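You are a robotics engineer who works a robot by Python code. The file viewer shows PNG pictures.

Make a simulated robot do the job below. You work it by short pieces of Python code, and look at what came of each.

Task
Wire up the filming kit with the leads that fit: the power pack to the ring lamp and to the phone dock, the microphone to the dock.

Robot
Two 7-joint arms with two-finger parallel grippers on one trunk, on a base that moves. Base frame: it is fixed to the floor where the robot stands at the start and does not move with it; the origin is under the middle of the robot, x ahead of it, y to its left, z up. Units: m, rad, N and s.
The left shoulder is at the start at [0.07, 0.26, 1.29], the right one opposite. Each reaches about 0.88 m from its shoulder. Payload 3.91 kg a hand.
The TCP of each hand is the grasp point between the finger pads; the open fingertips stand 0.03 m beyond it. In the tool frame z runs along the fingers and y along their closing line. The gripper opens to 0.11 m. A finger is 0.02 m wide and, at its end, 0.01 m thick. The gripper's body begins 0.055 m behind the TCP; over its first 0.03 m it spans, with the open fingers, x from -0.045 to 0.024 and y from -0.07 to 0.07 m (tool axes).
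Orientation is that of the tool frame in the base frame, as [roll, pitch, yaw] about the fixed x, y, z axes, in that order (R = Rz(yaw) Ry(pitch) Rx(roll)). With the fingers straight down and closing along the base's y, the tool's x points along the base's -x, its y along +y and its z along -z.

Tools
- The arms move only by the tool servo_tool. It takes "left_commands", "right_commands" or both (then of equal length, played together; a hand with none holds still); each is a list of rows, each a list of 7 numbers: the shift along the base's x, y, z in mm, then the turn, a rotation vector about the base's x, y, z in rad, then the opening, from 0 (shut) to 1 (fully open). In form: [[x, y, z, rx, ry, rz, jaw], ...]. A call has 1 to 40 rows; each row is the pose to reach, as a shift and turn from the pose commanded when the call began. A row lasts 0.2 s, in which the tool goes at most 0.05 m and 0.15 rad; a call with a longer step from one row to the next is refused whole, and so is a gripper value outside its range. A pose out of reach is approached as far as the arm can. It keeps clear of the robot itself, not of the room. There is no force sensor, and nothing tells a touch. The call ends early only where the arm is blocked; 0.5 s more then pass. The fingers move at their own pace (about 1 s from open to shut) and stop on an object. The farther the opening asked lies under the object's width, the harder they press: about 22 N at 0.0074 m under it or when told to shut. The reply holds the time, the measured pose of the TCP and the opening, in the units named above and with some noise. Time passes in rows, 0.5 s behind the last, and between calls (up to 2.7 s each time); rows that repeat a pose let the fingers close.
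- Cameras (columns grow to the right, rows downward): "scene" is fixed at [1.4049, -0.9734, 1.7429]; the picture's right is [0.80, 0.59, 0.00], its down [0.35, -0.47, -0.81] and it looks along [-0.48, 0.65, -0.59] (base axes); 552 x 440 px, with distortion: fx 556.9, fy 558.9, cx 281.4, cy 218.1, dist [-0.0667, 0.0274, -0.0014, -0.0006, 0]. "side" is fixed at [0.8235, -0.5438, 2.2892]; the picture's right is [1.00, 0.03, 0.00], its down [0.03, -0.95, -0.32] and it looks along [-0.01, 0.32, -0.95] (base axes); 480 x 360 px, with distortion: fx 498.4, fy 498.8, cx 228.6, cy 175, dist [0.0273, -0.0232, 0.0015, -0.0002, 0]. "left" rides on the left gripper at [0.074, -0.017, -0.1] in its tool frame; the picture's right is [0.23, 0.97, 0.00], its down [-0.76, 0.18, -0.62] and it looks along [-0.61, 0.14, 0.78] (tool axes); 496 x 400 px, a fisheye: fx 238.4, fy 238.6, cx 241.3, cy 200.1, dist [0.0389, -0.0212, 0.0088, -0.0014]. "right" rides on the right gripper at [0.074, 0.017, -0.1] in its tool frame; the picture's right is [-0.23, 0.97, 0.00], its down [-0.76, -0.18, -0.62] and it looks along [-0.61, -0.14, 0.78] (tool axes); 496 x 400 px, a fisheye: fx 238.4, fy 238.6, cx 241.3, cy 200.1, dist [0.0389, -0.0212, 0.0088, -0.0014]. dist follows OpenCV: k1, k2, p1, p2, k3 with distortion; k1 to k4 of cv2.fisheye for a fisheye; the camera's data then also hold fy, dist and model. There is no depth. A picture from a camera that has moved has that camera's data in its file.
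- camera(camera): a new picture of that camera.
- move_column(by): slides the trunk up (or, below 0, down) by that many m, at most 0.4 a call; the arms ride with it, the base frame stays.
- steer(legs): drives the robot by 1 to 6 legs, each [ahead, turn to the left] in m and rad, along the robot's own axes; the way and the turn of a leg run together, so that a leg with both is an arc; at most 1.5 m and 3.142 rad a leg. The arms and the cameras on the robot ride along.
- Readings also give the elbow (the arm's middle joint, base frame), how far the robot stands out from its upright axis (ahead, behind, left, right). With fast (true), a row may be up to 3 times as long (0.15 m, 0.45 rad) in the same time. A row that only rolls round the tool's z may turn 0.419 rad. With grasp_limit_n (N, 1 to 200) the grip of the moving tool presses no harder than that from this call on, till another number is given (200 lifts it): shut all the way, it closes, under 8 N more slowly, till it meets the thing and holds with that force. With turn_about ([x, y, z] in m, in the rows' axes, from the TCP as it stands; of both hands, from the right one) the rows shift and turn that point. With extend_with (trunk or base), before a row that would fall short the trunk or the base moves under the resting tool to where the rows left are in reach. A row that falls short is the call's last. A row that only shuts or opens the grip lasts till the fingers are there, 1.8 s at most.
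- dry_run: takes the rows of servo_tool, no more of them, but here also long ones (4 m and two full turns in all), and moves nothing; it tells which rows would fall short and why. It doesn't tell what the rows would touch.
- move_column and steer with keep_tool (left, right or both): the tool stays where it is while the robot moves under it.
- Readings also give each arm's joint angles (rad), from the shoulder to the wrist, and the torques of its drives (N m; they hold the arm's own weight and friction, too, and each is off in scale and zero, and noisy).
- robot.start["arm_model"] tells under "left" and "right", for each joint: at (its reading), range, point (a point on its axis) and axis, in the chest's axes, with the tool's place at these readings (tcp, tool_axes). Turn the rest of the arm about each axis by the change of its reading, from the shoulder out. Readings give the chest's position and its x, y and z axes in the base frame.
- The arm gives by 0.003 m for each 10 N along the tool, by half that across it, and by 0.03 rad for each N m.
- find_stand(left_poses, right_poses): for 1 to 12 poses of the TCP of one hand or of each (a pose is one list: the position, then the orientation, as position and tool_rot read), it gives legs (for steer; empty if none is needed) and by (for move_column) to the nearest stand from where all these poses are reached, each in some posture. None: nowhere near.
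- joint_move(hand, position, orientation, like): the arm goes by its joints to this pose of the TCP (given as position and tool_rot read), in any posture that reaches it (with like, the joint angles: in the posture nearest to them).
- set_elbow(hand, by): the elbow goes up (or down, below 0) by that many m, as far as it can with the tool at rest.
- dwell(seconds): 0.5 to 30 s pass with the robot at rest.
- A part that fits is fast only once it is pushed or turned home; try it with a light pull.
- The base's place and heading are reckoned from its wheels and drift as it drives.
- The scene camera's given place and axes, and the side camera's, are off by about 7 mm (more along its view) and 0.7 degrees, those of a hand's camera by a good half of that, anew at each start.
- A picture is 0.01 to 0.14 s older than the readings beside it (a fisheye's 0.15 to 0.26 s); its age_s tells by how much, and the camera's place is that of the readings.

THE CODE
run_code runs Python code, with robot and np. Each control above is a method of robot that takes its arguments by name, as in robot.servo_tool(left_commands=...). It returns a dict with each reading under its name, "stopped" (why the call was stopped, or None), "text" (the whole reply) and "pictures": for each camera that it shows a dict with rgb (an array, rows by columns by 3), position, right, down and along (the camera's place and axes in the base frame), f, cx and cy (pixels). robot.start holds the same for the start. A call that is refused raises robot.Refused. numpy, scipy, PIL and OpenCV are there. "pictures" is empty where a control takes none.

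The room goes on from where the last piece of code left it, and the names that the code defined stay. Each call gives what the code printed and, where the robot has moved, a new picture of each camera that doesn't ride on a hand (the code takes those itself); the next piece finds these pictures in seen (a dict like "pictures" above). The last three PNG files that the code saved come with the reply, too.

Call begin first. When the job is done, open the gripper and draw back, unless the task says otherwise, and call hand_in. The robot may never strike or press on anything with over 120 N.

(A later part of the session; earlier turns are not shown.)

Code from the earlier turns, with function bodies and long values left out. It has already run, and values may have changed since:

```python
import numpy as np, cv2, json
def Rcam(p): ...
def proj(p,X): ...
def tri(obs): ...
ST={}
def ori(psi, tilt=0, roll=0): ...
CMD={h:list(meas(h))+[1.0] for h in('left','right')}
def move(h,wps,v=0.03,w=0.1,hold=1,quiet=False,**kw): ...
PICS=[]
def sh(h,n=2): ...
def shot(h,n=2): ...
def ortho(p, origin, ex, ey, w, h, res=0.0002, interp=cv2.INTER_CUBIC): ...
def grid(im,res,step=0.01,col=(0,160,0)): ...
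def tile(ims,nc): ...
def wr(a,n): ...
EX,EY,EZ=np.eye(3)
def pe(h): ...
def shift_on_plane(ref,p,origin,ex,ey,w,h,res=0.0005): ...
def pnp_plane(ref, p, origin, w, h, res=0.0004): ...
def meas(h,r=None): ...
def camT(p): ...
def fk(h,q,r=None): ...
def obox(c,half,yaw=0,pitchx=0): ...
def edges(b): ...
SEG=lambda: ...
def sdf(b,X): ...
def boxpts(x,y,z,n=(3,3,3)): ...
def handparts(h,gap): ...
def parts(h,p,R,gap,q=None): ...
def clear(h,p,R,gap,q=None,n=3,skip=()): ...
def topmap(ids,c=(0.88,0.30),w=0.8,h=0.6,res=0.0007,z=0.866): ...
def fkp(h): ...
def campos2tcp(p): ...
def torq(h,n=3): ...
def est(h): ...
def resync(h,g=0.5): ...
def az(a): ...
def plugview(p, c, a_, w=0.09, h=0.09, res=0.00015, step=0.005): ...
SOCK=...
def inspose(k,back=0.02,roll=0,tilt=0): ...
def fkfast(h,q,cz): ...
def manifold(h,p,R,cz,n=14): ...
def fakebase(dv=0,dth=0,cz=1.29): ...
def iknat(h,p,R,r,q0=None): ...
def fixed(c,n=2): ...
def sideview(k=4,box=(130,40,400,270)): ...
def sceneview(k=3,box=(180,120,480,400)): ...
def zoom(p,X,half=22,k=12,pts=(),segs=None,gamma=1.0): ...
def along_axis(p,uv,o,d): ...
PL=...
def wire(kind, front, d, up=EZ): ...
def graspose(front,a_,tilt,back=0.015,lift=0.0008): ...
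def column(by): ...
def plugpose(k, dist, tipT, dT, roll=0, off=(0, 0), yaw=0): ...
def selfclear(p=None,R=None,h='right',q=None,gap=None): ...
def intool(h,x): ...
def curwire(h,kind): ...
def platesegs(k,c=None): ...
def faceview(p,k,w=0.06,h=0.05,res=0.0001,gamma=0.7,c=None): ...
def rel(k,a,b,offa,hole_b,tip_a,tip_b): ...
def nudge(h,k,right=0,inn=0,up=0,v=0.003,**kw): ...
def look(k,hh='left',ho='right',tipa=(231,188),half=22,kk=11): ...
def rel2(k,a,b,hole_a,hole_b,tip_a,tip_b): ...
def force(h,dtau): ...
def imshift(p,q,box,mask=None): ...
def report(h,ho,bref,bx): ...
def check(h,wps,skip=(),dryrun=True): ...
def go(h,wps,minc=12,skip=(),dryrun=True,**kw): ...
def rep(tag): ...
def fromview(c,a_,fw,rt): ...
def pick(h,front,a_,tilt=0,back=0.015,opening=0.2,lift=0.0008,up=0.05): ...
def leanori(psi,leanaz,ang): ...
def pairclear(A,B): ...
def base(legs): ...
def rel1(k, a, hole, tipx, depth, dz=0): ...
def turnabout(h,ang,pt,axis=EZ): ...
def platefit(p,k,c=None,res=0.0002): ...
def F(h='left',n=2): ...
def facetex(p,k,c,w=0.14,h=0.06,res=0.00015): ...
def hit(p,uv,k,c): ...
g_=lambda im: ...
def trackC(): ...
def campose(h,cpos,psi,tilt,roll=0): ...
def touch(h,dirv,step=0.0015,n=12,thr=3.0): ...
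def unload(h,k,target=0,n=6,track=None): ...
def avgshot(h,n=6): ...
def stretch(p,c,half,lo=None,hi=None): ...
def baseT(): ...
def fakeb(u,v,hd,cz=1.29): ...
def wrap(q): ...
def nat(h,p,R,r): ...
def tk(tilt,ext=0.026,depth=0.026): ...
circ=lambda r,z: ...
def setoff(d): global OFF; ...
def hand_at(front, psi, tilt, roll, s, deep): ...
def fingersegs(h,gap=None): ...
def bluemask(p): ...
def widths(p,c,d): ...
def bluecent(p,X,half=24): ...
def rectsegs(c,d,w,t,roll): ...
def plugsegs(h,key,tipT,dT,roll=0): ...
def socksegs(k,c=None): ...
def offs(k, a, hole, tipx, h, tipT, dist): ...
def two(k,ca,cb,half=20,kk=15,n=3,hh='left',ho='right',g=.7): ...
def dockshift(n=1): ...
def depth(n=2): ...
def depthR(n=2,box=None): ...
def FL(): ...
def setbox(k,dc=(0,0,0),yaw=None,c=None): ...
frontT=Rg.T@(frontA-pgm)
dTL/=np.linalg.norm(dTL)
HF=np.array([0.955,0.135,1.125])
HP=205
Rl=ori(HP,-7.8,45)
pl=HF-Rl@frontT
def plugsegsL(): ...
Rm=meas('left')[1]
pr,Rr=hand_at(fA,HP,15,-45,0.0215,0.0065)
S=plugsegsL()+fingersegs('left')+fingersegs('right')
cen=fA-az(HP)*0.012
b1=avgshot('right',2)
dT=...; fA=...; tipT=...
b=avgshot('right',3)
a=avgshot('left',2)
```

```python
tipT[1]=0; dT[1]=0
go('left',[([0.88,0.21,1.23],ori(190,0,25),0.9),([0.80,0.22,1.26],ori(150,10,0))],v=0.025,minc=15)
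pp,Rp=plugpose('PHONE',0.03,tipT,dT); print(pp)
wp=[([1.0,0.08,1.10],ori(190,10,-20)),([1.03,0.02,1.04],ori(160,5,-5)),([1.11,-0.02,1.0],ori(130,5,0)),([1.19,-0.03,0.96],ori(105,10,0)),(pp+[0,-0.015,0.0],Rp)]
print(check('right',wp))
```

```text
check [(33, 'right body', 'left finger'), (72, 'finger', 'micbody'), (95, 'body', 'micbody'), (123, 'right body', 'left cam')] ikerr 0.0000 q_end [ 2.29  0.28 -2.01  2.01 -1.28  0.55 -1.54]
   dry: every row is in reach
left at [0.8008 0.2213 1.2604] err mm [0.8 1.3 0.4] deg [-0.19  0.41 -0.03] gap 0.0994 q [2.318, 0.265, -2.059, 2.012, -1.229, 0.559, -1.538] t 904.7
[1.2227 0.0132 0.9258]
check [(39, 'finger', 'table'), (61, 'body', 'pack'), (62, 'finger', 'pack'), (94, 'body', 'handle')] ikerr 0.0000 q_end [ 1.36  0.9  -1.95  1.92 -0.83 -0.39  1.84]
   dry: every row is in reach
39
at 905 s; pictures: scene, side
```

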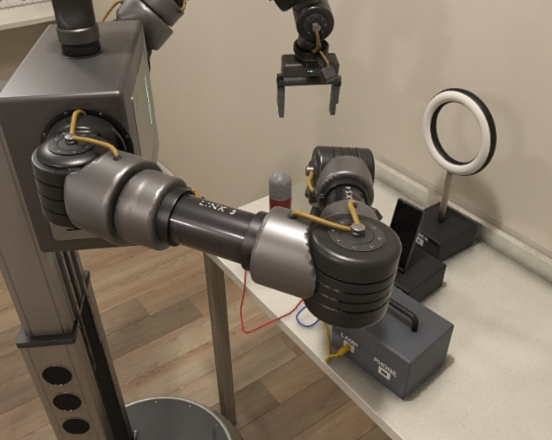

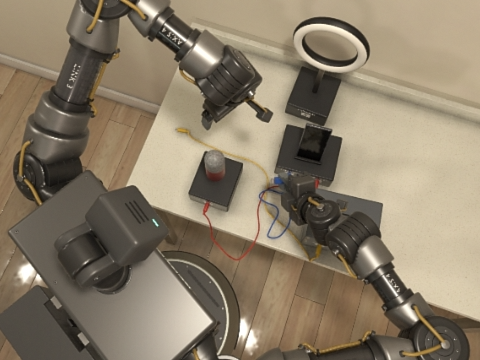

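```python
go('right',wp[:3],v=0.015,w=0.08)
b=sh('right'); a=shot('left'); wr(tile([a['rgb'],b['rgb']],2),'a.png'); wr(sideview(5,(200,130,400,300)),'b.png')
```

```text
check [(62, 'finger', 'pack'), (92, 'body', 'pack'), (94, 'body', 'handle'), (114, 'finger', 'table')] ikerr 0.0000 q_end [ 1.56  0.64 -1.96  2.22 -1.17 -0.27  1.87]
   dry: every row is in reach
right at [ 1.1093 -0.0195  0.9998] err mm [-0.7  0.5 -0.2] deg [-0.28 -0.04  0.26] gap 0.0161 q [1.56, 0.639, -1.955, 2.22, -1.176, -0.265, 1.876] t 909.7
at 910 s; pictures: scene, side, a.png, b.png
```

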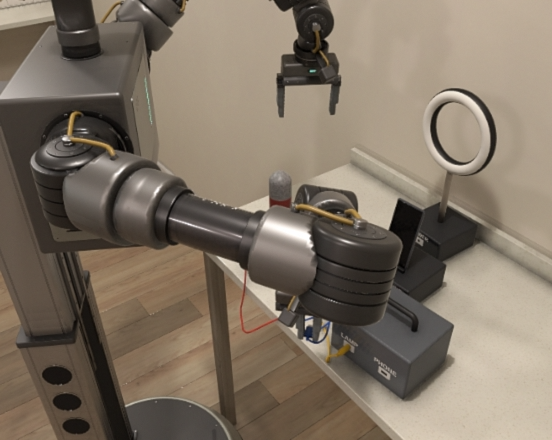

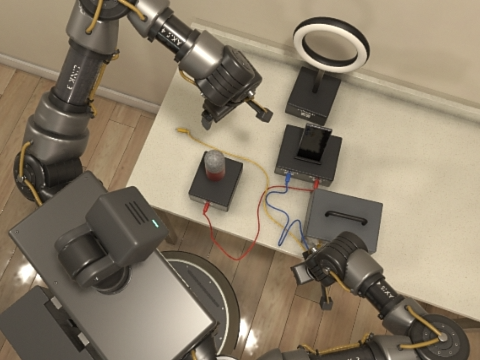

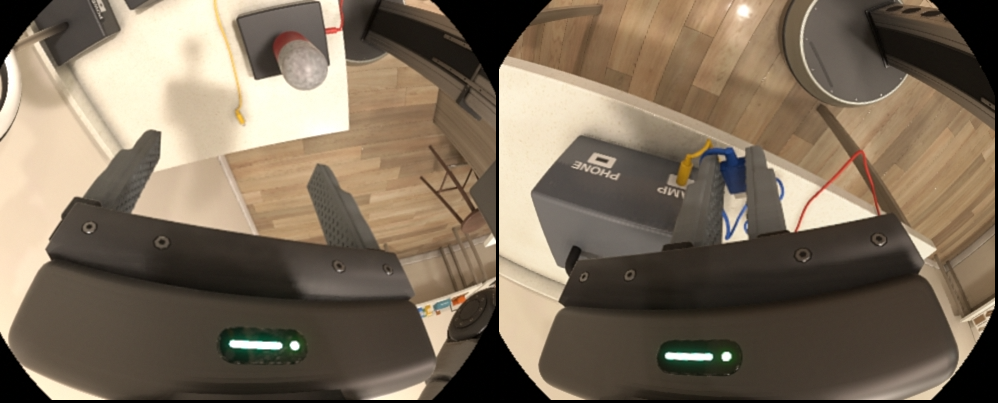

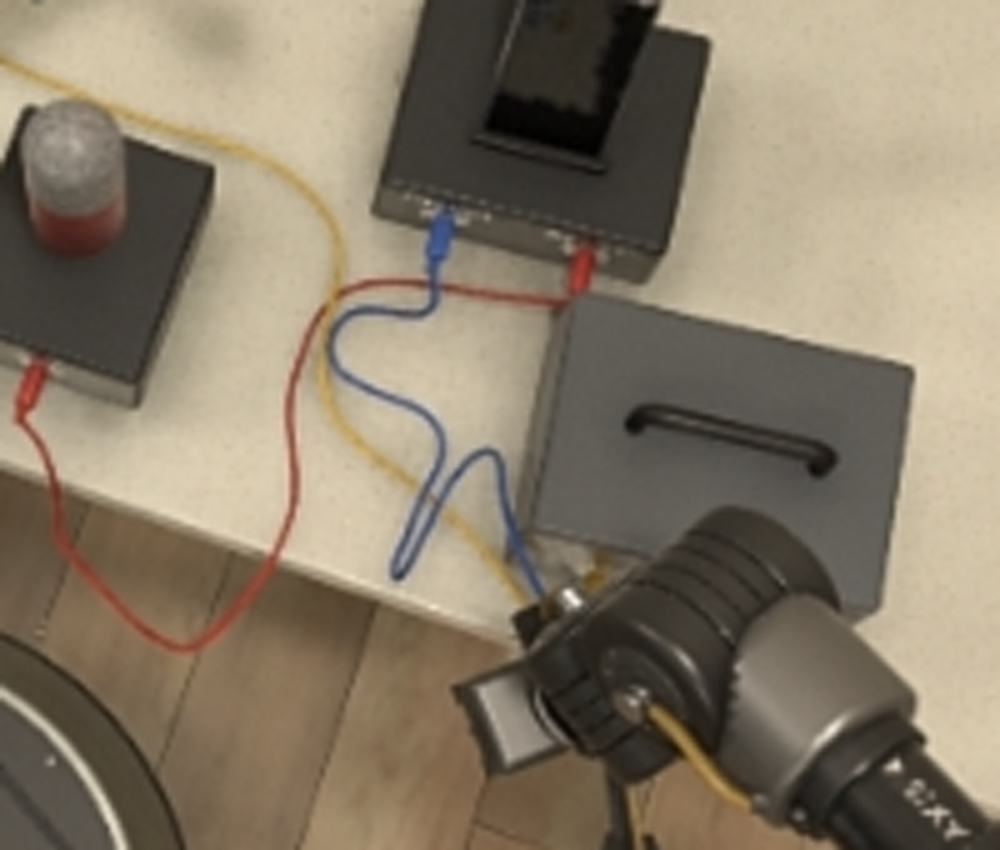

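```python
go('right',wp[3:],v=0.012,w=0.08)
b=avgshot('right',4); print(platefit(b,'PHONE'))
S=plugsegs('right','A',tipT,dT)+socksegs('PHONE')
wr(tile([zoom(b,(242,200),42,8,gamma=.7),zoom(b,(242,200),42,8,gamma=.7,segs=S)],2),'a.png'); wr(sideview(5,(200,130,400,300)),'b.png')
```

```text
check [(39, 'finger', 'table'), (61, 'body', 'pack'), (69, 'finger', 'pack'), (100, 'flange', 'pack')] ikerr 0.0000 q_end [ 1.36  0.9  -1.94  1.92 -0.84 -0.39  1.85]
   dry: every row is in reach
right at [ 1.2227 -0.0043  0.926 ] err mm [-0.1 -2.6  0.2] deg [ 0.06 -0.03 -0.05] gap 0.0161 q [1.335, 0.908, -1.922, 1.916, -0.836, -0.393, 1.833] t 913.4
(array([253.9583, 226.3182]), (np.float64(-0.2), np.float64(1.8)), 0.39)
zoom pic 394 x0,y0,k 200 158 8
zoom pic 394 x0,y0,k 200 158 8
at 913 s; pictures: scene, side, a.png, b.png
```

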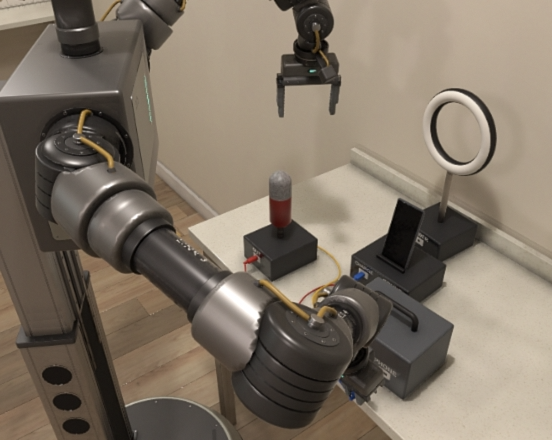

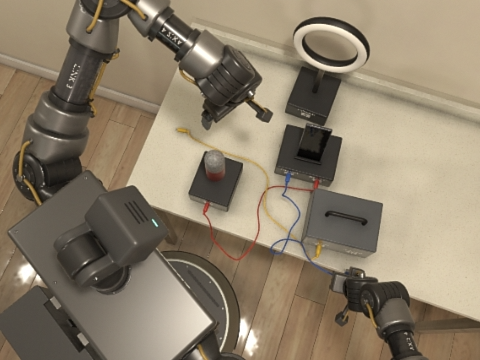

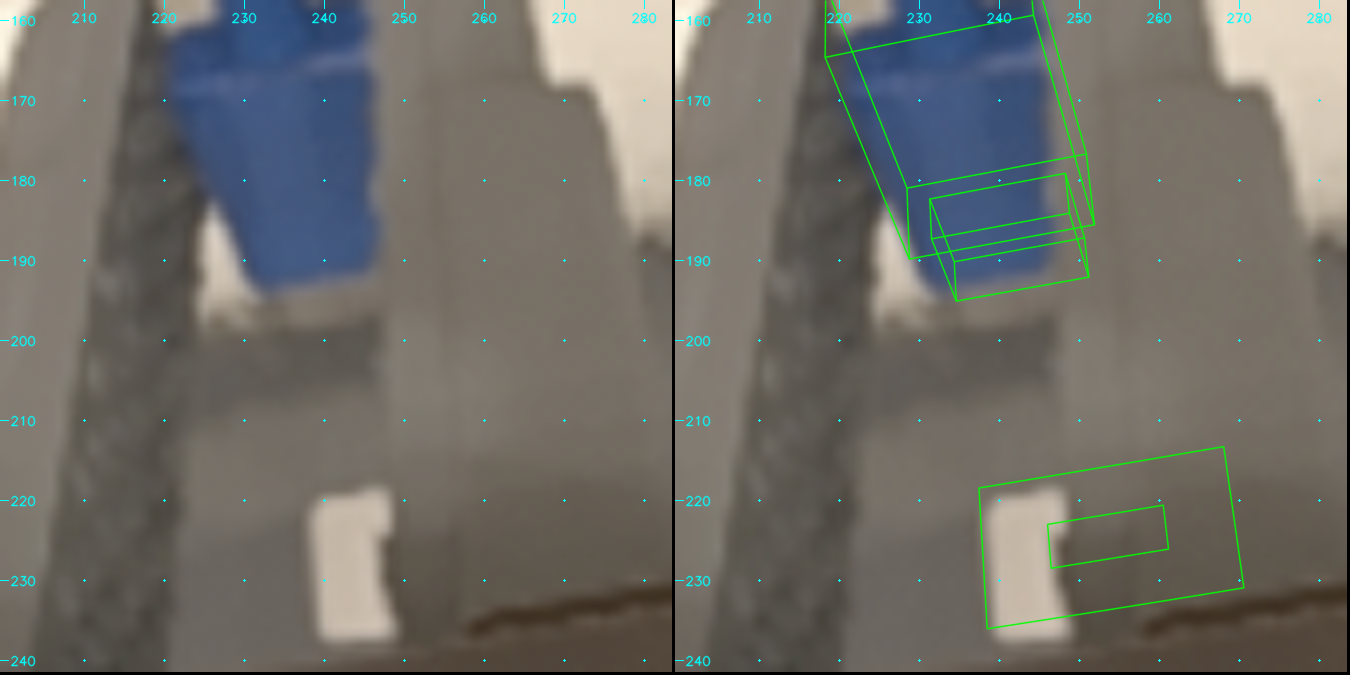

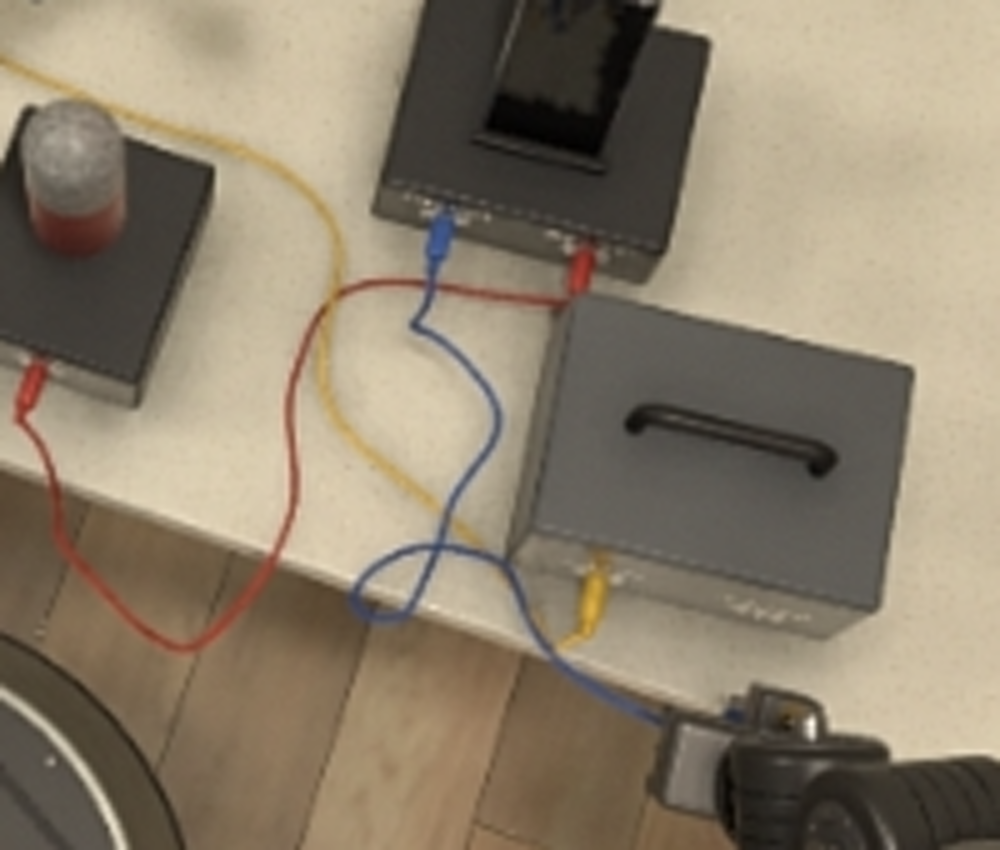

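```python
def viewsearch(h,X,other,cams,psis,tilts,rolls=(0,),gap=0.10,minc=22,top=6):
    r=fakeb(*baseT(),ST['chest position'][2]); out=[]; p0=PICS[-1] if PICS[-1]['hand']==h else [p for p in PICS if p['hand']==h][-1]
    Rt=p0['tool'][1]; Rc_=Rt.T@Rcam(p0)
    for c in cams:
        for psi in psis:
            for t in tilts:
                for ro in rolls:
                    p,R=campose(h,c,psi,t,ro); q=dict(p0); M=R@Rc_; q['position']=np.array(c); q['right'],q['down'],q['along']=M[:,0],M[:,1],M[:,2]
                    uv=proj(q,X)
                    if not(40<uv[1]<200 and 100<uv[0]<390): continue
                    if uv[1]>115 and not 195<uv[0]<290: continue
                    cl=clear(h,p,R,gap,None,1)[0][0]
                    if cl<minc: continue
                    if pairclear(parts(h,p,R,gap),other)[0][0]<minc: continue
                    qq,m=nat(h,p,R,r)
                    if m<0.12: continue
                    cl=min(clear(h,p,R,gap,qq,1)[0][0],pairclear(parts(h,p,R,gap,qq),other)[0][0])
                    if cl>=minc: out.append((round(float(np.linalg.norm(np.array(c)-X)),3),list(c),psi,t,ro,uv.round().tolist(),cl,m,round(float(qq[6]),1)))
    for o in sorted(out)[:top]: print(o)
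    return sorted(out)
p0_,R0_=plugpose('PHONE',0.0,tipT,dT); oth=parts('right',p0_,R0_,0.016,np.array(ST['right_joint angles']))
o=viewsearch('left',SOCK['PHONE'][0]-az(95)*0.005,oth,[(u,v,z) for u in (0.98,1.02,1.05) for v in (-0.06,-0.02) for z in (0.98,1.02,1.06)],(-20,-5,10,25,40),(10,25,40),(0,20),top=10)
```

```text
(0.284, [0.98, -0.06, 0.98], 10, 40, 0, [286.0, 189.0], 27, 0.14, 2.2)
(0.3, [0.98, -0.02, 1.06], 10, 40, 0, [264.0, 120.0], 29, 0.18, 2.5)
at 913 s; pictures: none, as the robot has not moved
```

```python
for d_ in (0.043,0.045,0.047): offs('PHONE',b,(254.1,226.2),(244.8,195.3),'right',tipT,d_)
pp,Rp=plugpose('PHONE',0.008,tipT,dT)
go('right',[(pp,Rp)],v=0.005,minc=10)
tq0=torq('right',3)
def one(h,c,half=20,kk=15,n=4):
    a=avgshot(h,n); x,y=int(c[0]),int(c[1])
    wr(tile([zoom(stretch(a,c,12,hi=np.percentile(a['rgbf'][y-12:y+12,x-12:x+12],99.5)),c,half,kk,gamma=.9),zoom(a,c,half*2,kk//2+1,gamma=.7)],2),'a.png'); return a
b=one('right',(241,199)); print(platefit(b,'PHONE'))
```

```text
dist 43.0: tip-hole right -0.89 up -1.03 hole [1.2165 0.0744 0.9063]
dist 45.0: tip-hole right -1.13 up 0.14 hole [1.2166 0.0764 0.9051]
dist 47.0: tip-hole right -1.37 up 1.30 hole [1.2166 0.0784 0.904 ]
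check [(29, 'body', 'pack'), (32, 'finger', 'pack'), (33, 'finger', 'table'), (72, 'flange', 'pack')] ikerr 0.0000 q_end [ 1.35  0.81 -1.9   1.81 -0.86 -0.35  1.86]
   dry: every row is in reach
right at [1.2218 0.0334 0.9265] err mm [ 1.  -1.7  0.7] deg [ 0.06 -0.03  0.06] gap 0.0161 q [1.351, 0.812, -1.918, 1.813, -0.848, -0.349, 1.852] t 915.4
zoom pic 398 x0,y0,k 221 179 15
zoom pic 398 x0,y0,k 201 159 8
(array([244.6509, 200.7921]), (np.float64(0.0), np.float64(0.2)), 0.61)
at 917 s; pictures: scene, side, a.png
```

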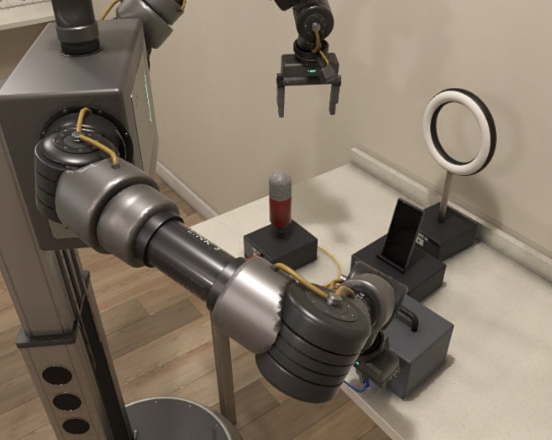

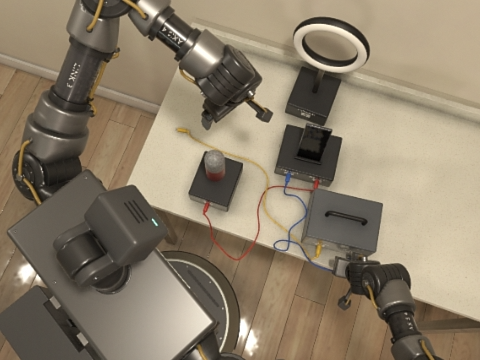

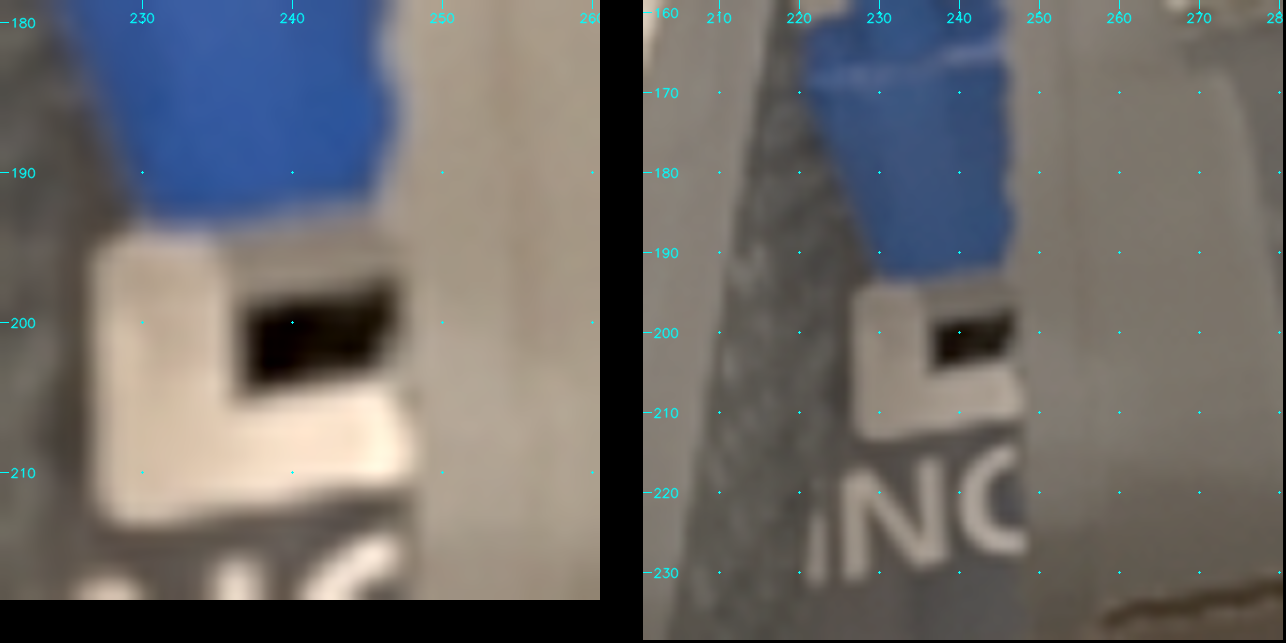

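```python
for d_ in (0.006,0.007,0.008,0.009): offs('PHONE',b,(244.7,200.6),(244.5,195.5),'right',tipT,d_)
print(est('right')+meas('right')[1]@tipT, fkp('right'),meas('right')[0],CMD['right'][0])
# hole by stereo from the earlier wide views of the same hand
ps=[PICS[i] for i in (390,)]
print(platefit(PICS[390],'PHONE'))
H,e=tri([(PICS[390],platefit(PICS[390],'PHONE')[0]),(PICS[394],(254.1,226.2)),(b,(244.7,200.6))]); print(H,e)
```

```text
dist 6.0: tip-hole right -1.10 up 0.03 hole [1.2167 0.0746 0.9052]
dist 7.0: tip-hole right -1.26 up 0.77 hole [1.2167 0.0757 0.9045]
dist 8.0: tip-hole right -1.41 up 1.52 hole [1.2168 0.0767 0.9037]
dist 9.0: tip-hole right -1.57 up 2.26 hole [1.2169 0.0777 0.903 ]
[1.2167 0.0687 0.9027] [1.2195 0.0322 0.927 ] [1.22   0.0336 0.926 ] [1.2208 0.0352 0.9258]
(array([ 259.1636, -175.8866]), (np.float64(-13.0), np.float64(13.8)), 0.0)
[1.2156 0.0752 0.9044] [1.38, 1.87, 1.62]
at 917 s; pictures: none, as the robot has not moved
```

```python
nudge('right','PHONE',1.2,3.5,-1.0,v=0.002); tq0=torq('right',3); dP=az(95); eP=az(5)
def Fs(h,k,n=2):
    f=F(h,n); a_=SOCK[k][1]; return np.array([f@az(a_-90),f@az(a_),f[2]]).round(1)
a0=avgshot('right',3); BR=(224,200,246,226)
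for i in range(8):
    nudge('right','PHONE',0,1.2,0,v=0.002,quiet=True); f=Fs('right','PHONE'); print(i,f,(fkp('right')*1000).round(1),(CMD['right'][0]*1000).round(1),depthR())
    if f[1]>3.5: break
b=one('right',(241,197))
```

```text
right at [1.2222 0.0373 0.926 ] err mm [ 0.5 -1.4  1.2] deg [ 0.06 -0.03  0.06] gap 0.0161 q [1.349, 0.803, -1.915, 1.799, -0.846, -0.342, 1.848] t 917.9
0 [0.  0.  0.3] [1220.8   37.8  925.3] [1221.6   39.9  924.8] [-0.41 -0.79]
1 [ 0.1 -0.  -0.3] [1220.4   39.6  925.7] [1221.5   41.1  924.8] [-0.66 -1.54]
2 [ 0.1  0.1 -0.7] [1220.6   41.9  925.9] [1221.4   42.3  924.8] [-0.99 -2.34]
3 [ 0.1  0.3 -1. ] [1221.3   41.6  926.7] [1221.3   43.5  924.8] [-0.78 -3.39]
4 [0.4 0.5 0.4] [1220.6   42.6  926.3] [1221.2   44.7  924.8] [nan nan]
5 [0.9 2.4 1.4] [1219.8   43.6  925.6] [1221.1   45.9  924.8] [nan nan]
6 [1.1 3.4 0.9] [1220.9   45.6  925.5] [1221.    47.1  924.8] [nan nan]
7 [ 1.1  4.8 -0.5] [1219.3   45.7  924.6] [1220.9   48.3  924.8] [nan nan]
zoom pic 421 x0,y0,k 221 177 15
zoom pic 421 x0,y0,k 201 157 8
at 932 s; pictures: scene, side, a.png
```

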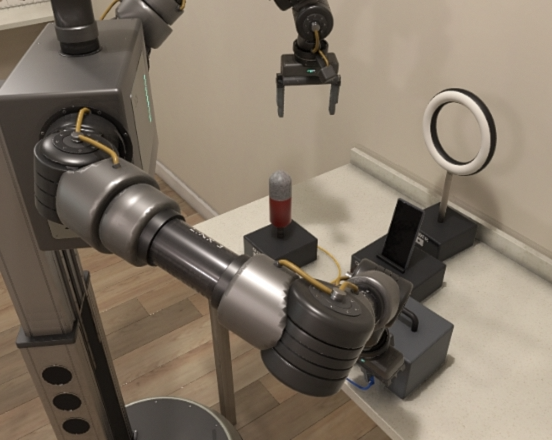

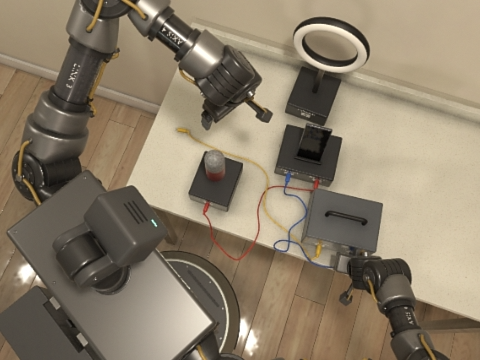

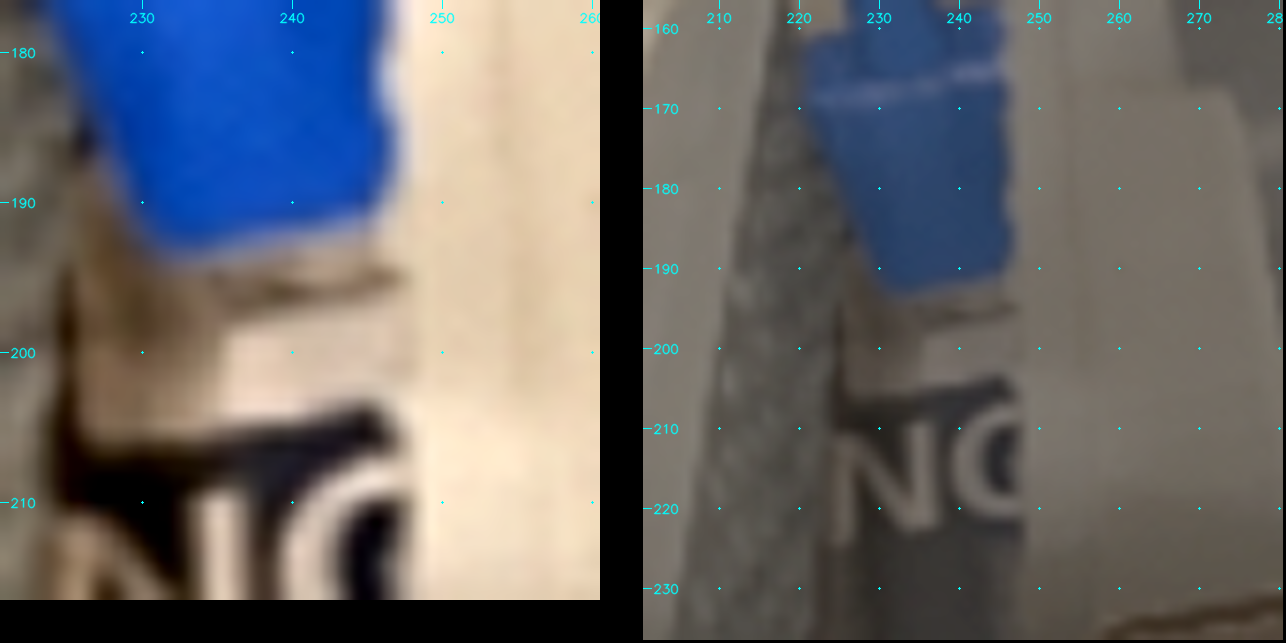

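```python
BR=(226,202,246,226); ref=[b]; tot=np.zeros(2)
def stepdepth():
    global tot
    a=avgshot('right',2); s=imshift(ref[0],a,BR)[:2]; ref[0]=a
    if np.isfinite(s).all(): tot=tot+s
    return tot.round(2)
for i in range(14):
    nudge('right','PHONE',float(np.clip(-f[0]*0.15,-.3,.3)),1.1,float(np.clip(-f[2]*0.1,-.2,.2)),v=0.0015,quiet=True); f=Fs('right','PHONE')
    print(i,f,(fkp('right')*1000).round(1),(CMD['right'][0]*1000).round(1),stepdepth())
    if f[1]>15: break
b=one('right',(241,197))
```

```text
0 [1.1 5.9 1.6] [1219.8   46.4  925.1] [1220.6   49.4  924.9] [-0.15 -0.19]
1 [ 0.8  7.  -0.1] [1219.5   46.4  925.2] [1220.4   50.5  924.7] [-0.79 -0.99]
2 [ 0.9  8.3 -0.9] [1219.3   46.4  925. ] [1220.1   51.6  924.7] [-0.95 -1.33]
3 [ 0.8  8.9 -1.2] [1219.2   46.5  924.8] [1219.9   52.6  924.8] [-0.99 -1.49]
4 [ 0.9 10.5 -0.8] [1221.5   48.7  924.6] [1219.7   53.7  924.9] [-1.25 -2.01]
5 [0.5 7.2 2.9] [1219.5   49.4  924.5] [1219.5   54.8  925. ] [-1.94 -3.78]
6 [-0.4  7.7  1.9] [1220.    51.   925.1] [1219.3   55.9  924.8] [-2.43 -4.61]
7 [-0.6  9.2 -0.4] [1220.7   52.2  925.9] [1219.3   57.   924.6] [-2.71 -5.01]
8 [ 0.7 11.1 -0.5] [1219.9   52.8  925.5] [1219.3   58.1  924.6] [-2.69 -5.07]
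9 [ 0.8 13.6 -1.8] [1219.5   52.5  925.1] [1219.1   59.2  924.7] [-2.69 -5.12]
10 [-0.5 14.  -1.2] [1219.8   51.9  925.4] [1218.8   60.3  924.9] [-2.74 -5.15]
11 [-0.2 15.4  2.3] [1219.4   52.6  925.8] [1218.8   61.4  925. ] [-2.84 -5.31]
zoom pic 449 x0,y0,k 221 177 15
zoom pic 449 x0,y0,k 201 157 8
at 950 s; pictures: scene, side, a.png
```

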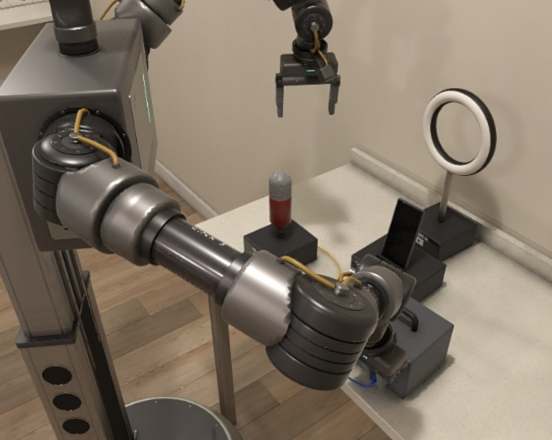

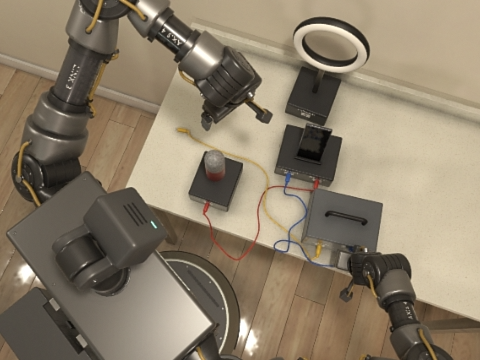

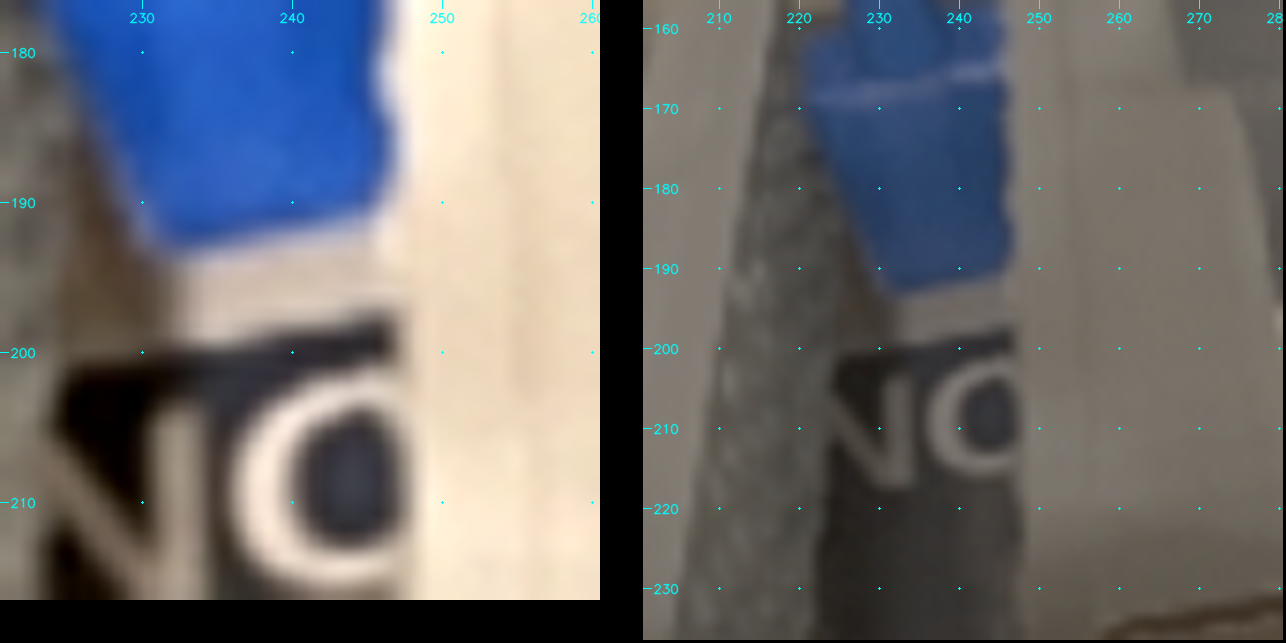

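```python
unload('right','PHONE',0.3,n=8); print(stepdepth())
for i in range(4):
    nudge('right','PHONE',0,-0.9,0,v=0.002,quiet=True); f=Fs('right','PHONE'); print('pull',f,stepdepth())
    if f[1]<-3.6: break
nudge('right','PHONE',0,8.0,0,v=0.003,quiet=True); print(Fs('right','PHONE'),stepdepth())
unload('right','PHONE',0.3,n=8); print(stepdepth())
move('right',[(None,None,0.27)],hold=4)
b=avgshot('right',3)
p,R,_=CMD['right']; move('right',[(p-R[:,2]*0.03,),(p-R[:,2]*0.07+[0,-0.01,0],)],v=0.01)
b2=avgshot('right',3)
wr(tile([zoom(b,(242,182),32,9,gamma=.7),zoom(b2,SOCK['PHONE'][0]-az(90)*0.01,32,9,gamma=.7)],2),'a.png')
```

```text
force now [-1.9 -2.8  2.8]
[-2.78 -4.92]
pull [-2.  -2.6  2.4] [-2.77 -4.9 ]
pull [-0.7 -3.9  5.3] [-2.71 -4.94]
[-0.9  8.   1.6] [-2.79 -5.11]
force now [-0.9 -1.9  2.7]
[-2.72 -4.93]
right at [1.2209 0.0526 0.925 ] err mm [1.3 0.3 0. ] deg [ 0.12 -0.02 -0.11] gap 0.03 q [1.342, 0.771, -1.892, 1.758, -0.864, -0.33, 1.847] t 974.1
right at [1.2214 0.0228 0.9923] err mm [ 0.2 -1.4 -0.3] deg [ 0.12 -0.02 -0.11] gap 0.03 q [1.496, 0.878, -1.883, 1.976, -1.0, -0.3, 1.979] t 976.1
zoom pic 462 x0,y0,k 210 150 9
zoom pic 465 x0,y0,k 209 112 9
at 976 s; pictures: scene, side, a.png
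```

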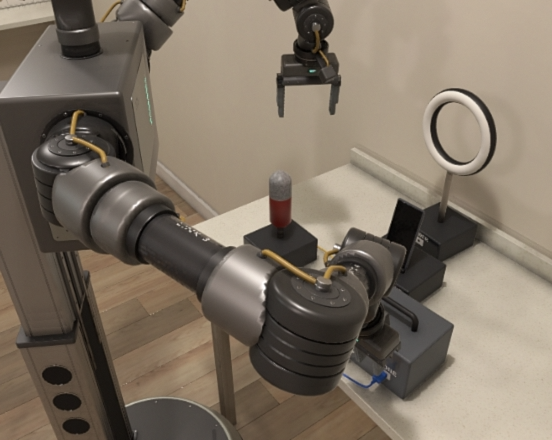

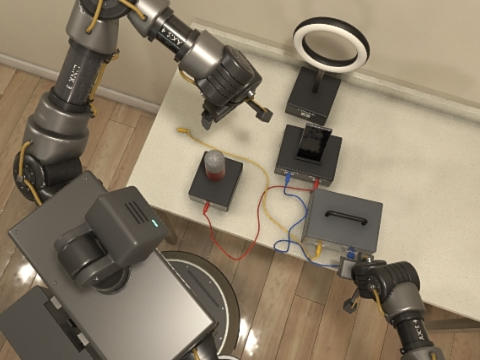

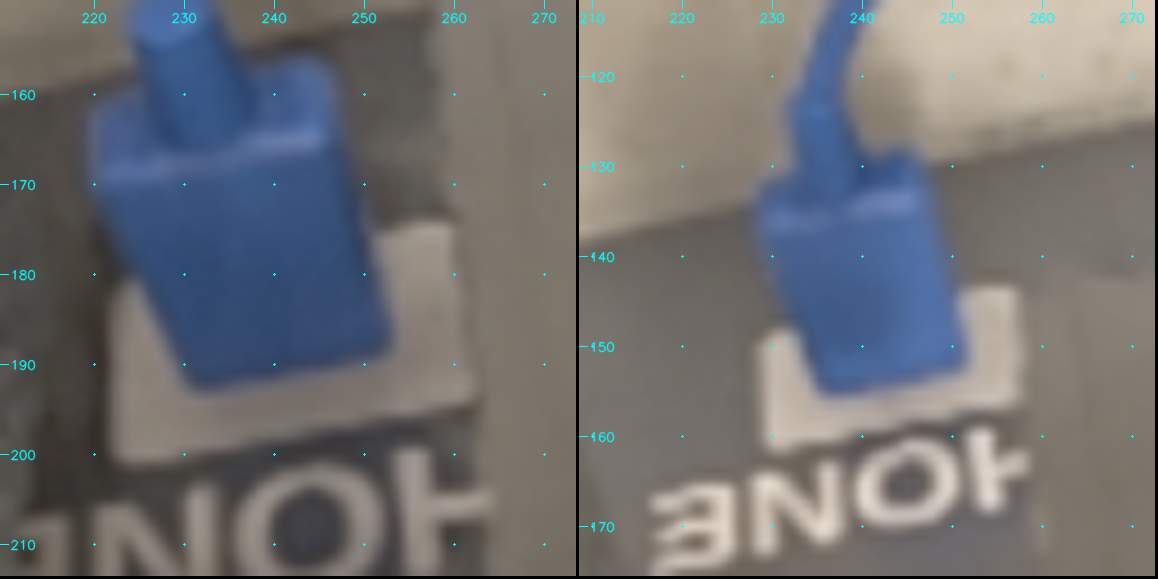

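```python
go('right',[([1.22,0.0,1.12],ori(120,15),0.5)],v=0.03)
setbox('lamp',dc=[0,-0.001,0],yaw=-3.3)
tY,dY=np.array([-0.0248,0,0.027]),np.array([-1.,0,0])
pPW,RPW=plugpose('POWER',0.0,tY,dY,roll=-40)
oth=parts('left',pPW,RPW,0.011)
def poleori(aaz,el,flip=False):
    # fingers point along azimuth aaz, el below the level; closing line level; camera on top (or underneath)
    z=az(aaz)*np.cos(np.radians(el))-EZ*np.sin(np.radians(el)); y=az(aaz-90)*(1 if not flip else -1); x=np.cross(y,z); 
    return np.c_[x,y,z]
print(poleori(160,30)[:,0],poleori(160,30,True)[:,0])
cands=[]
for aaz in (145,160,175):
    for el in (20,35,50):
        for fl in (False,True):
            R=poleori(aaz,el,fl); tipp=np.array([0.985,0.511,0.962]); p=tipp-R[:,2]*0.018
            cl=clear('right',p,R,0.045,None,1,skip=[('finger','pole')])[0]; pc_=pairclear(parts('right',p,R,0.045),oth)[0]
            if cl[0]>10 and pc_[0]>15: cands.append((aaz,el,fl,p,R,cl,pc_))
for c in cands: print(c[:3],c[5:])
for (u,v,hd) in ((0.85,-0.18,70),(0.85,-0.18,85),(0.889,-0.16,80),(0.945,-0.173,75),(0.95,-0.12,80),(0.95,-0.15,92)):
    r=fakeb(u,v,hd,1.30)
    print(u,v,hd,'L@PW',nat('left',pPW,RPW,r)[1],[(c[:3],m,round(q[6],1)) for c in cands for q,m in [nat('right',c[3],c[4],r)] if m>0.1])
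```

```text
check [(47, 'finger', 'pack'), (106, 'finger', 'handle'), (111, 'body', 'pack'), (117, 'body', 'handle')] ikerr 0.0000 q_end [ 1.79  0.98 -1.81  2.11 -1.2   0.05  1.66]
   dry: every row is in reach
right at [ 1.2204 -0.0008  1.1177] err mm [ 0.4 -0.8 -2.3] deg [ 0.09  0.22 -0.03] gap 0.0549 q [1.759, 0.984, -1.787, 2.114, -1.201, 0.037, 1.663] t 977.8
[-0.4698  0.171   0.866 ] [ 0.4698 -0.171  -0.866 ]
(160, 20, True) ((19, 'finger', 'lamp'), (23, 'finger', 'body'))
(175, 20, True) ((19, 'finger', 'lamp'), (25, 'finger', 'body'))
0.85 -0.18 70 L@PW 0.26 []
0.85 -0.18 85 L@PW 0.41 []
0.889 -0.16 80 L@PW 0.33 []
0.945 -0.173 75 L@PW 0.36 []
0.95 -0.12 80 L@PW 0.32 [((160, 20, True), 0.69, np.float64(0.9))]
0.95 -0.15 92 L@PW 0.46 [((160, 20, True), 0.96, np.float64(1.0))]
at 978 s; pictures: scene, side
```

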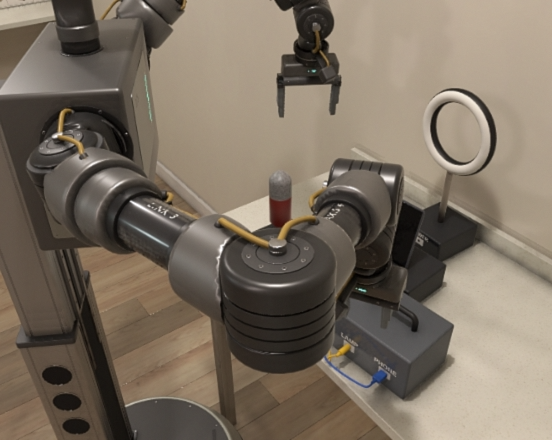

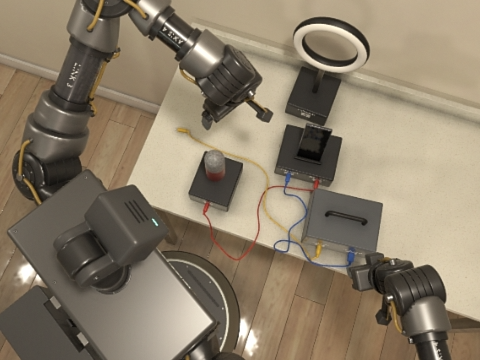

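```python
frontY=np.array([0.62,0.282,0.867]); azY=187
pg,Rg=graspose(frontY,azY,3,0.016)
go('left',[([0.70,0.32,1.15],ori(175,5),0.4),(pg+[0,0,0.10],Rg),(pg+[0,0,0.04],None,0.3)],v=0.03,minc=20)
a=avgshot('left',3); V=[a]
go('left',[(pg+[0,0,0.022],None,0.25)],v=0.008,minc=15); V.append(avgshot('left',3))
cen=frontY-az(azY)*0.013
wr(tile([plugview(p_,cen,azY,0.06,0.08,0.000125) for p_ in V],2),'a.png')
```

```text
check [(40, 'finger', 'table'), (83, 'body', 'mic'), (85, 'finger', 'micbody'), (86, 'body', 'micbody')] ikerr 0.0000 q_end [ 1.63  0.71 -2.38  1.92 -0.87 -0.18 -1.38]
   dry: every row is in reach
left at [0.6364 0.2858 0.932 ] err mm [-0.8  1.7  0.2] deg [0.02 0.15 0.03] gap 0.0333 q [1.496, 0.782, -2.131, 1.89, -1.052, -0.223, -1.435] t 981.3
check [(22, 'finger', 'table'), (72, 'body', 'mic'), (88, 'finger', 'mic'), (90, 'j6', 'micbody')] ikerr 0.0000 q_end [ 1.45  0.77 -2.14  1.86 -1.02 -0.25 -1.45]
   dry: every row is in reach
left at [0.6363 0.2841 0.9138] err mm [-0.8 -0.1  0. ] deg [0.02 0.15 0.03] gap 0.0275 q [1.454, 0.768, -2.133, 1.85, -1.023, -0.241, -1.459] t 982.3
at 982 s; pictures: scene, side, a.png
```

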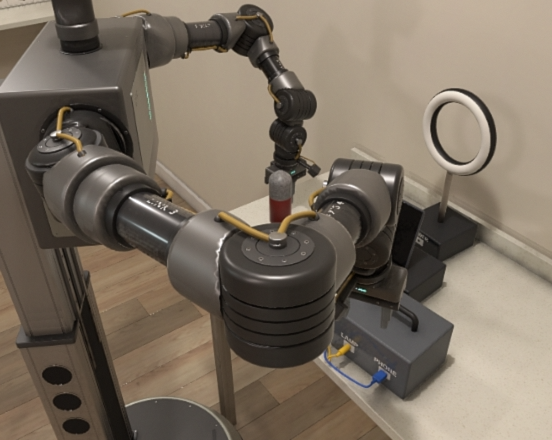

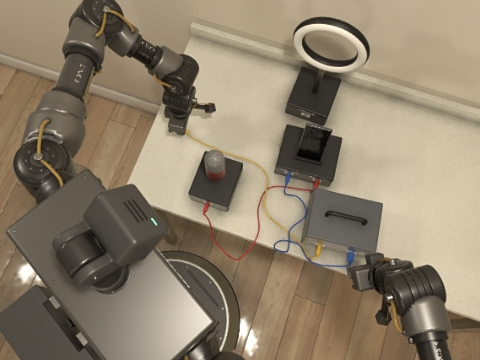

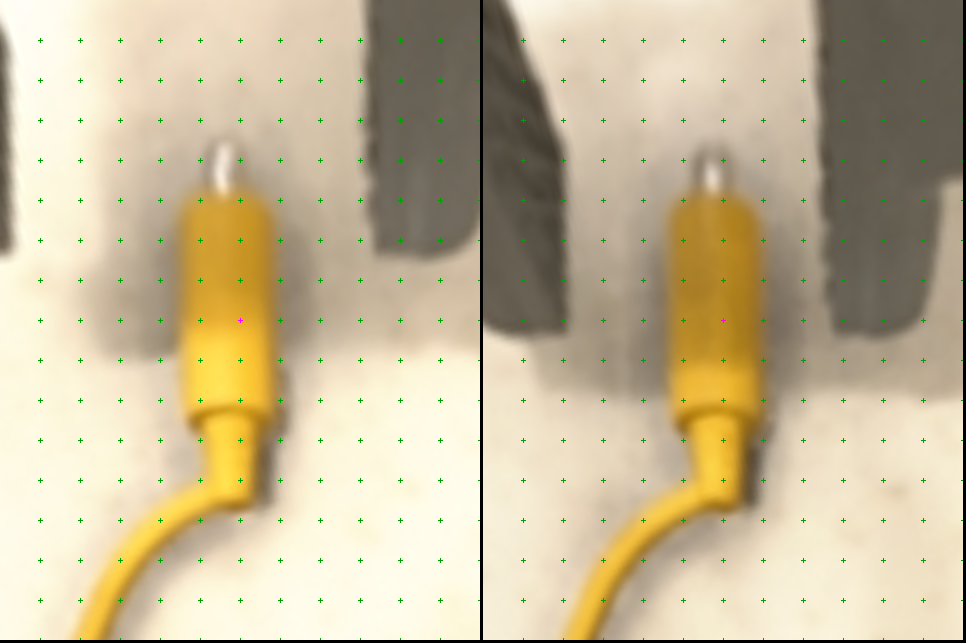

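```python
frontY=fromview(cen,azY,13.3,-1.3); azY=188
pgm,Rg,c=pick('left',frontY,azY,3,0.0175,0.2,0.0008,0.06)
tip=frontY+az(azY)*0.0088; tip[2]=0.8665
tipT=Rg.T@(tip-pgm); tipT[1]=0; dT=Rg.T@az(azY); dT[1]=0; print(tipT,dT)
```

```text
at [0.6393 0.2836 0.8917] aim [0.6385 0.2833 0.8918]
left at [0.6392 0.2826 0.8908] err mm [ 0.7 -0.7 -1. ] deg [-0.12  0.19  0.18] gap 0.0108 q [1.398, 0.749, -2.129, 1.799, -0.988, -0.258, -1.464] t 987.2
left at [0.6386 0.2819 0.9525] err mm [ 0.1 -1.4  0.7] deg [-0.12  0.19  0.18] gap 0.0108 q [1.524, 0.799, -2.094, 1.943, -1.112, -0.211, -1.372] t 989.3
[-0.0269  0.      0.0262] [-0.9986  0.      0.0523]
at 990 s; pictures: scene, side, a.png
```

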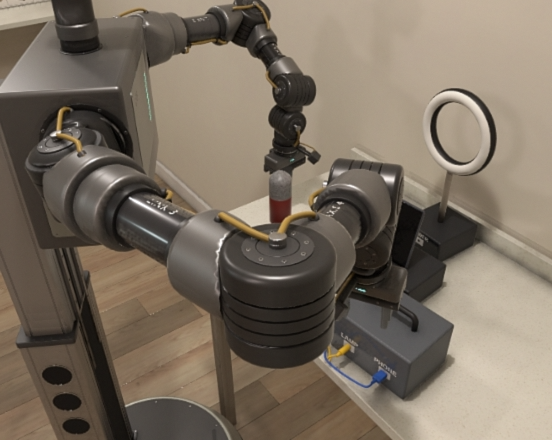

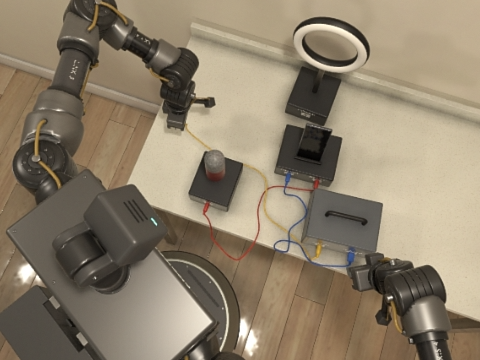

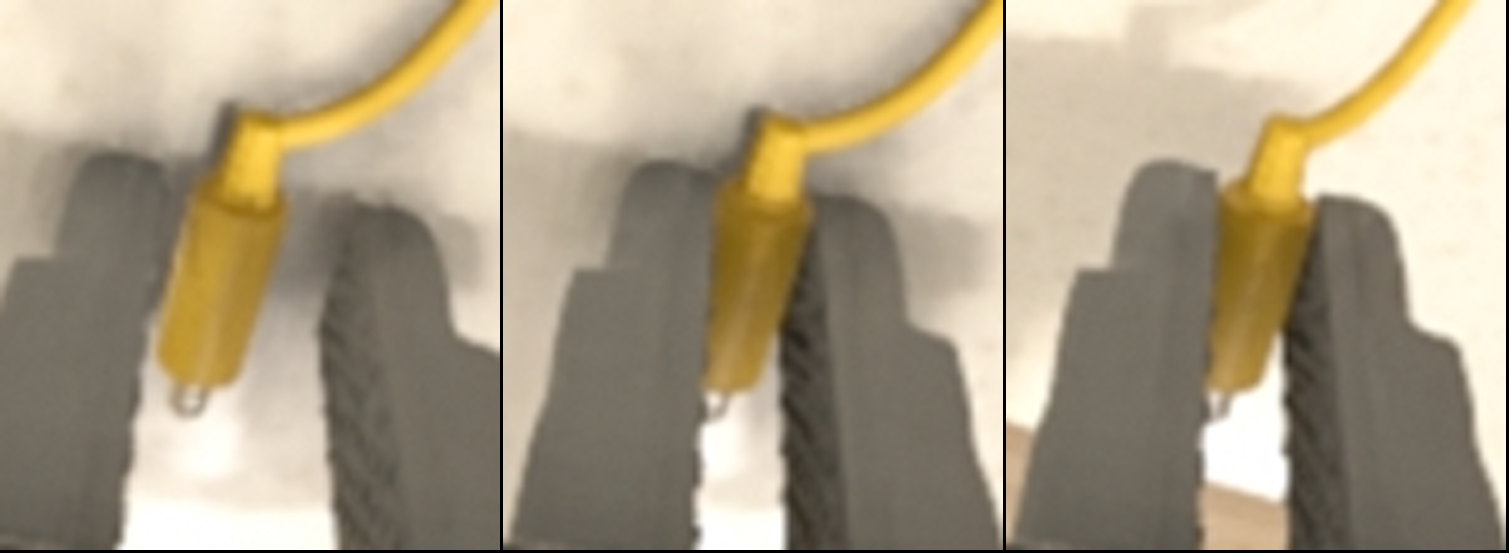

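```python
a=avgshot('left',4); tipY=a
go('left',[([0.72,0.33,1.03],ori(215,3)),([0.80,0.345,1.05],ori(260,3)),([0.81,0.35,1.05],ori(320,3))],v=0.02,w=0.12,minc=20)
go('left',[([0.81,0.355,1.05],ori(370,3,-5)),([0.82,0.365,1.04],ori(410,3,-15))],v=0.02,w=0.12,minc=20)
a=sh('left'); wr(tile([a['rgb'],zoom(tipY,(234,186),16,12,gamma=.8)],2),'a.png'); wr(sideview(5,(170,60,370,260)),'b.png')
```

```text
check [(71, 'finger', 'table'), (74, 'body', 'micbody'), (89, 'cam', 'ring'), (90, 'j6', 'micbody')] ikerr 0.0000 q_end [ 1.54  0.49 -1.7   1.48 -1.39  0.03  0.81]
   dry: every row is in reach
left at [0.8107 0.3507 1.0506] err mm [0.7 0.7 0.6] deg [ 0.16 -0.4   0.15] gap 0.0108 q [1.641, 0.48, -1.88, 1.517, -1.255, 0.11, 0.864] t 995.0
check [(80, 'body', 'ring'), (88, 'j6', 'ring'), (90, 'body', 'micbody'), (98, 'j5', 'ring')] ikerr 0.0000 q_end [ 1.46  0.57 -1.6   1.41 -1.27  0.1   2.23]
   dry: every row is in reach
left at [0.8191 0.3648 1.0395] err mm [-0.9 -0.2 -0.5] deg [ 0.03 -0.28  0.28] gap 0.0108 q [1.52, 0.572, -1.731, 1.428, -1.168, 0.154, 2.274] t 998.4
zoom pic 478 x0,y0,k 218 170 12
at 999 s; pictures: scene, side, a.png, b.png
```

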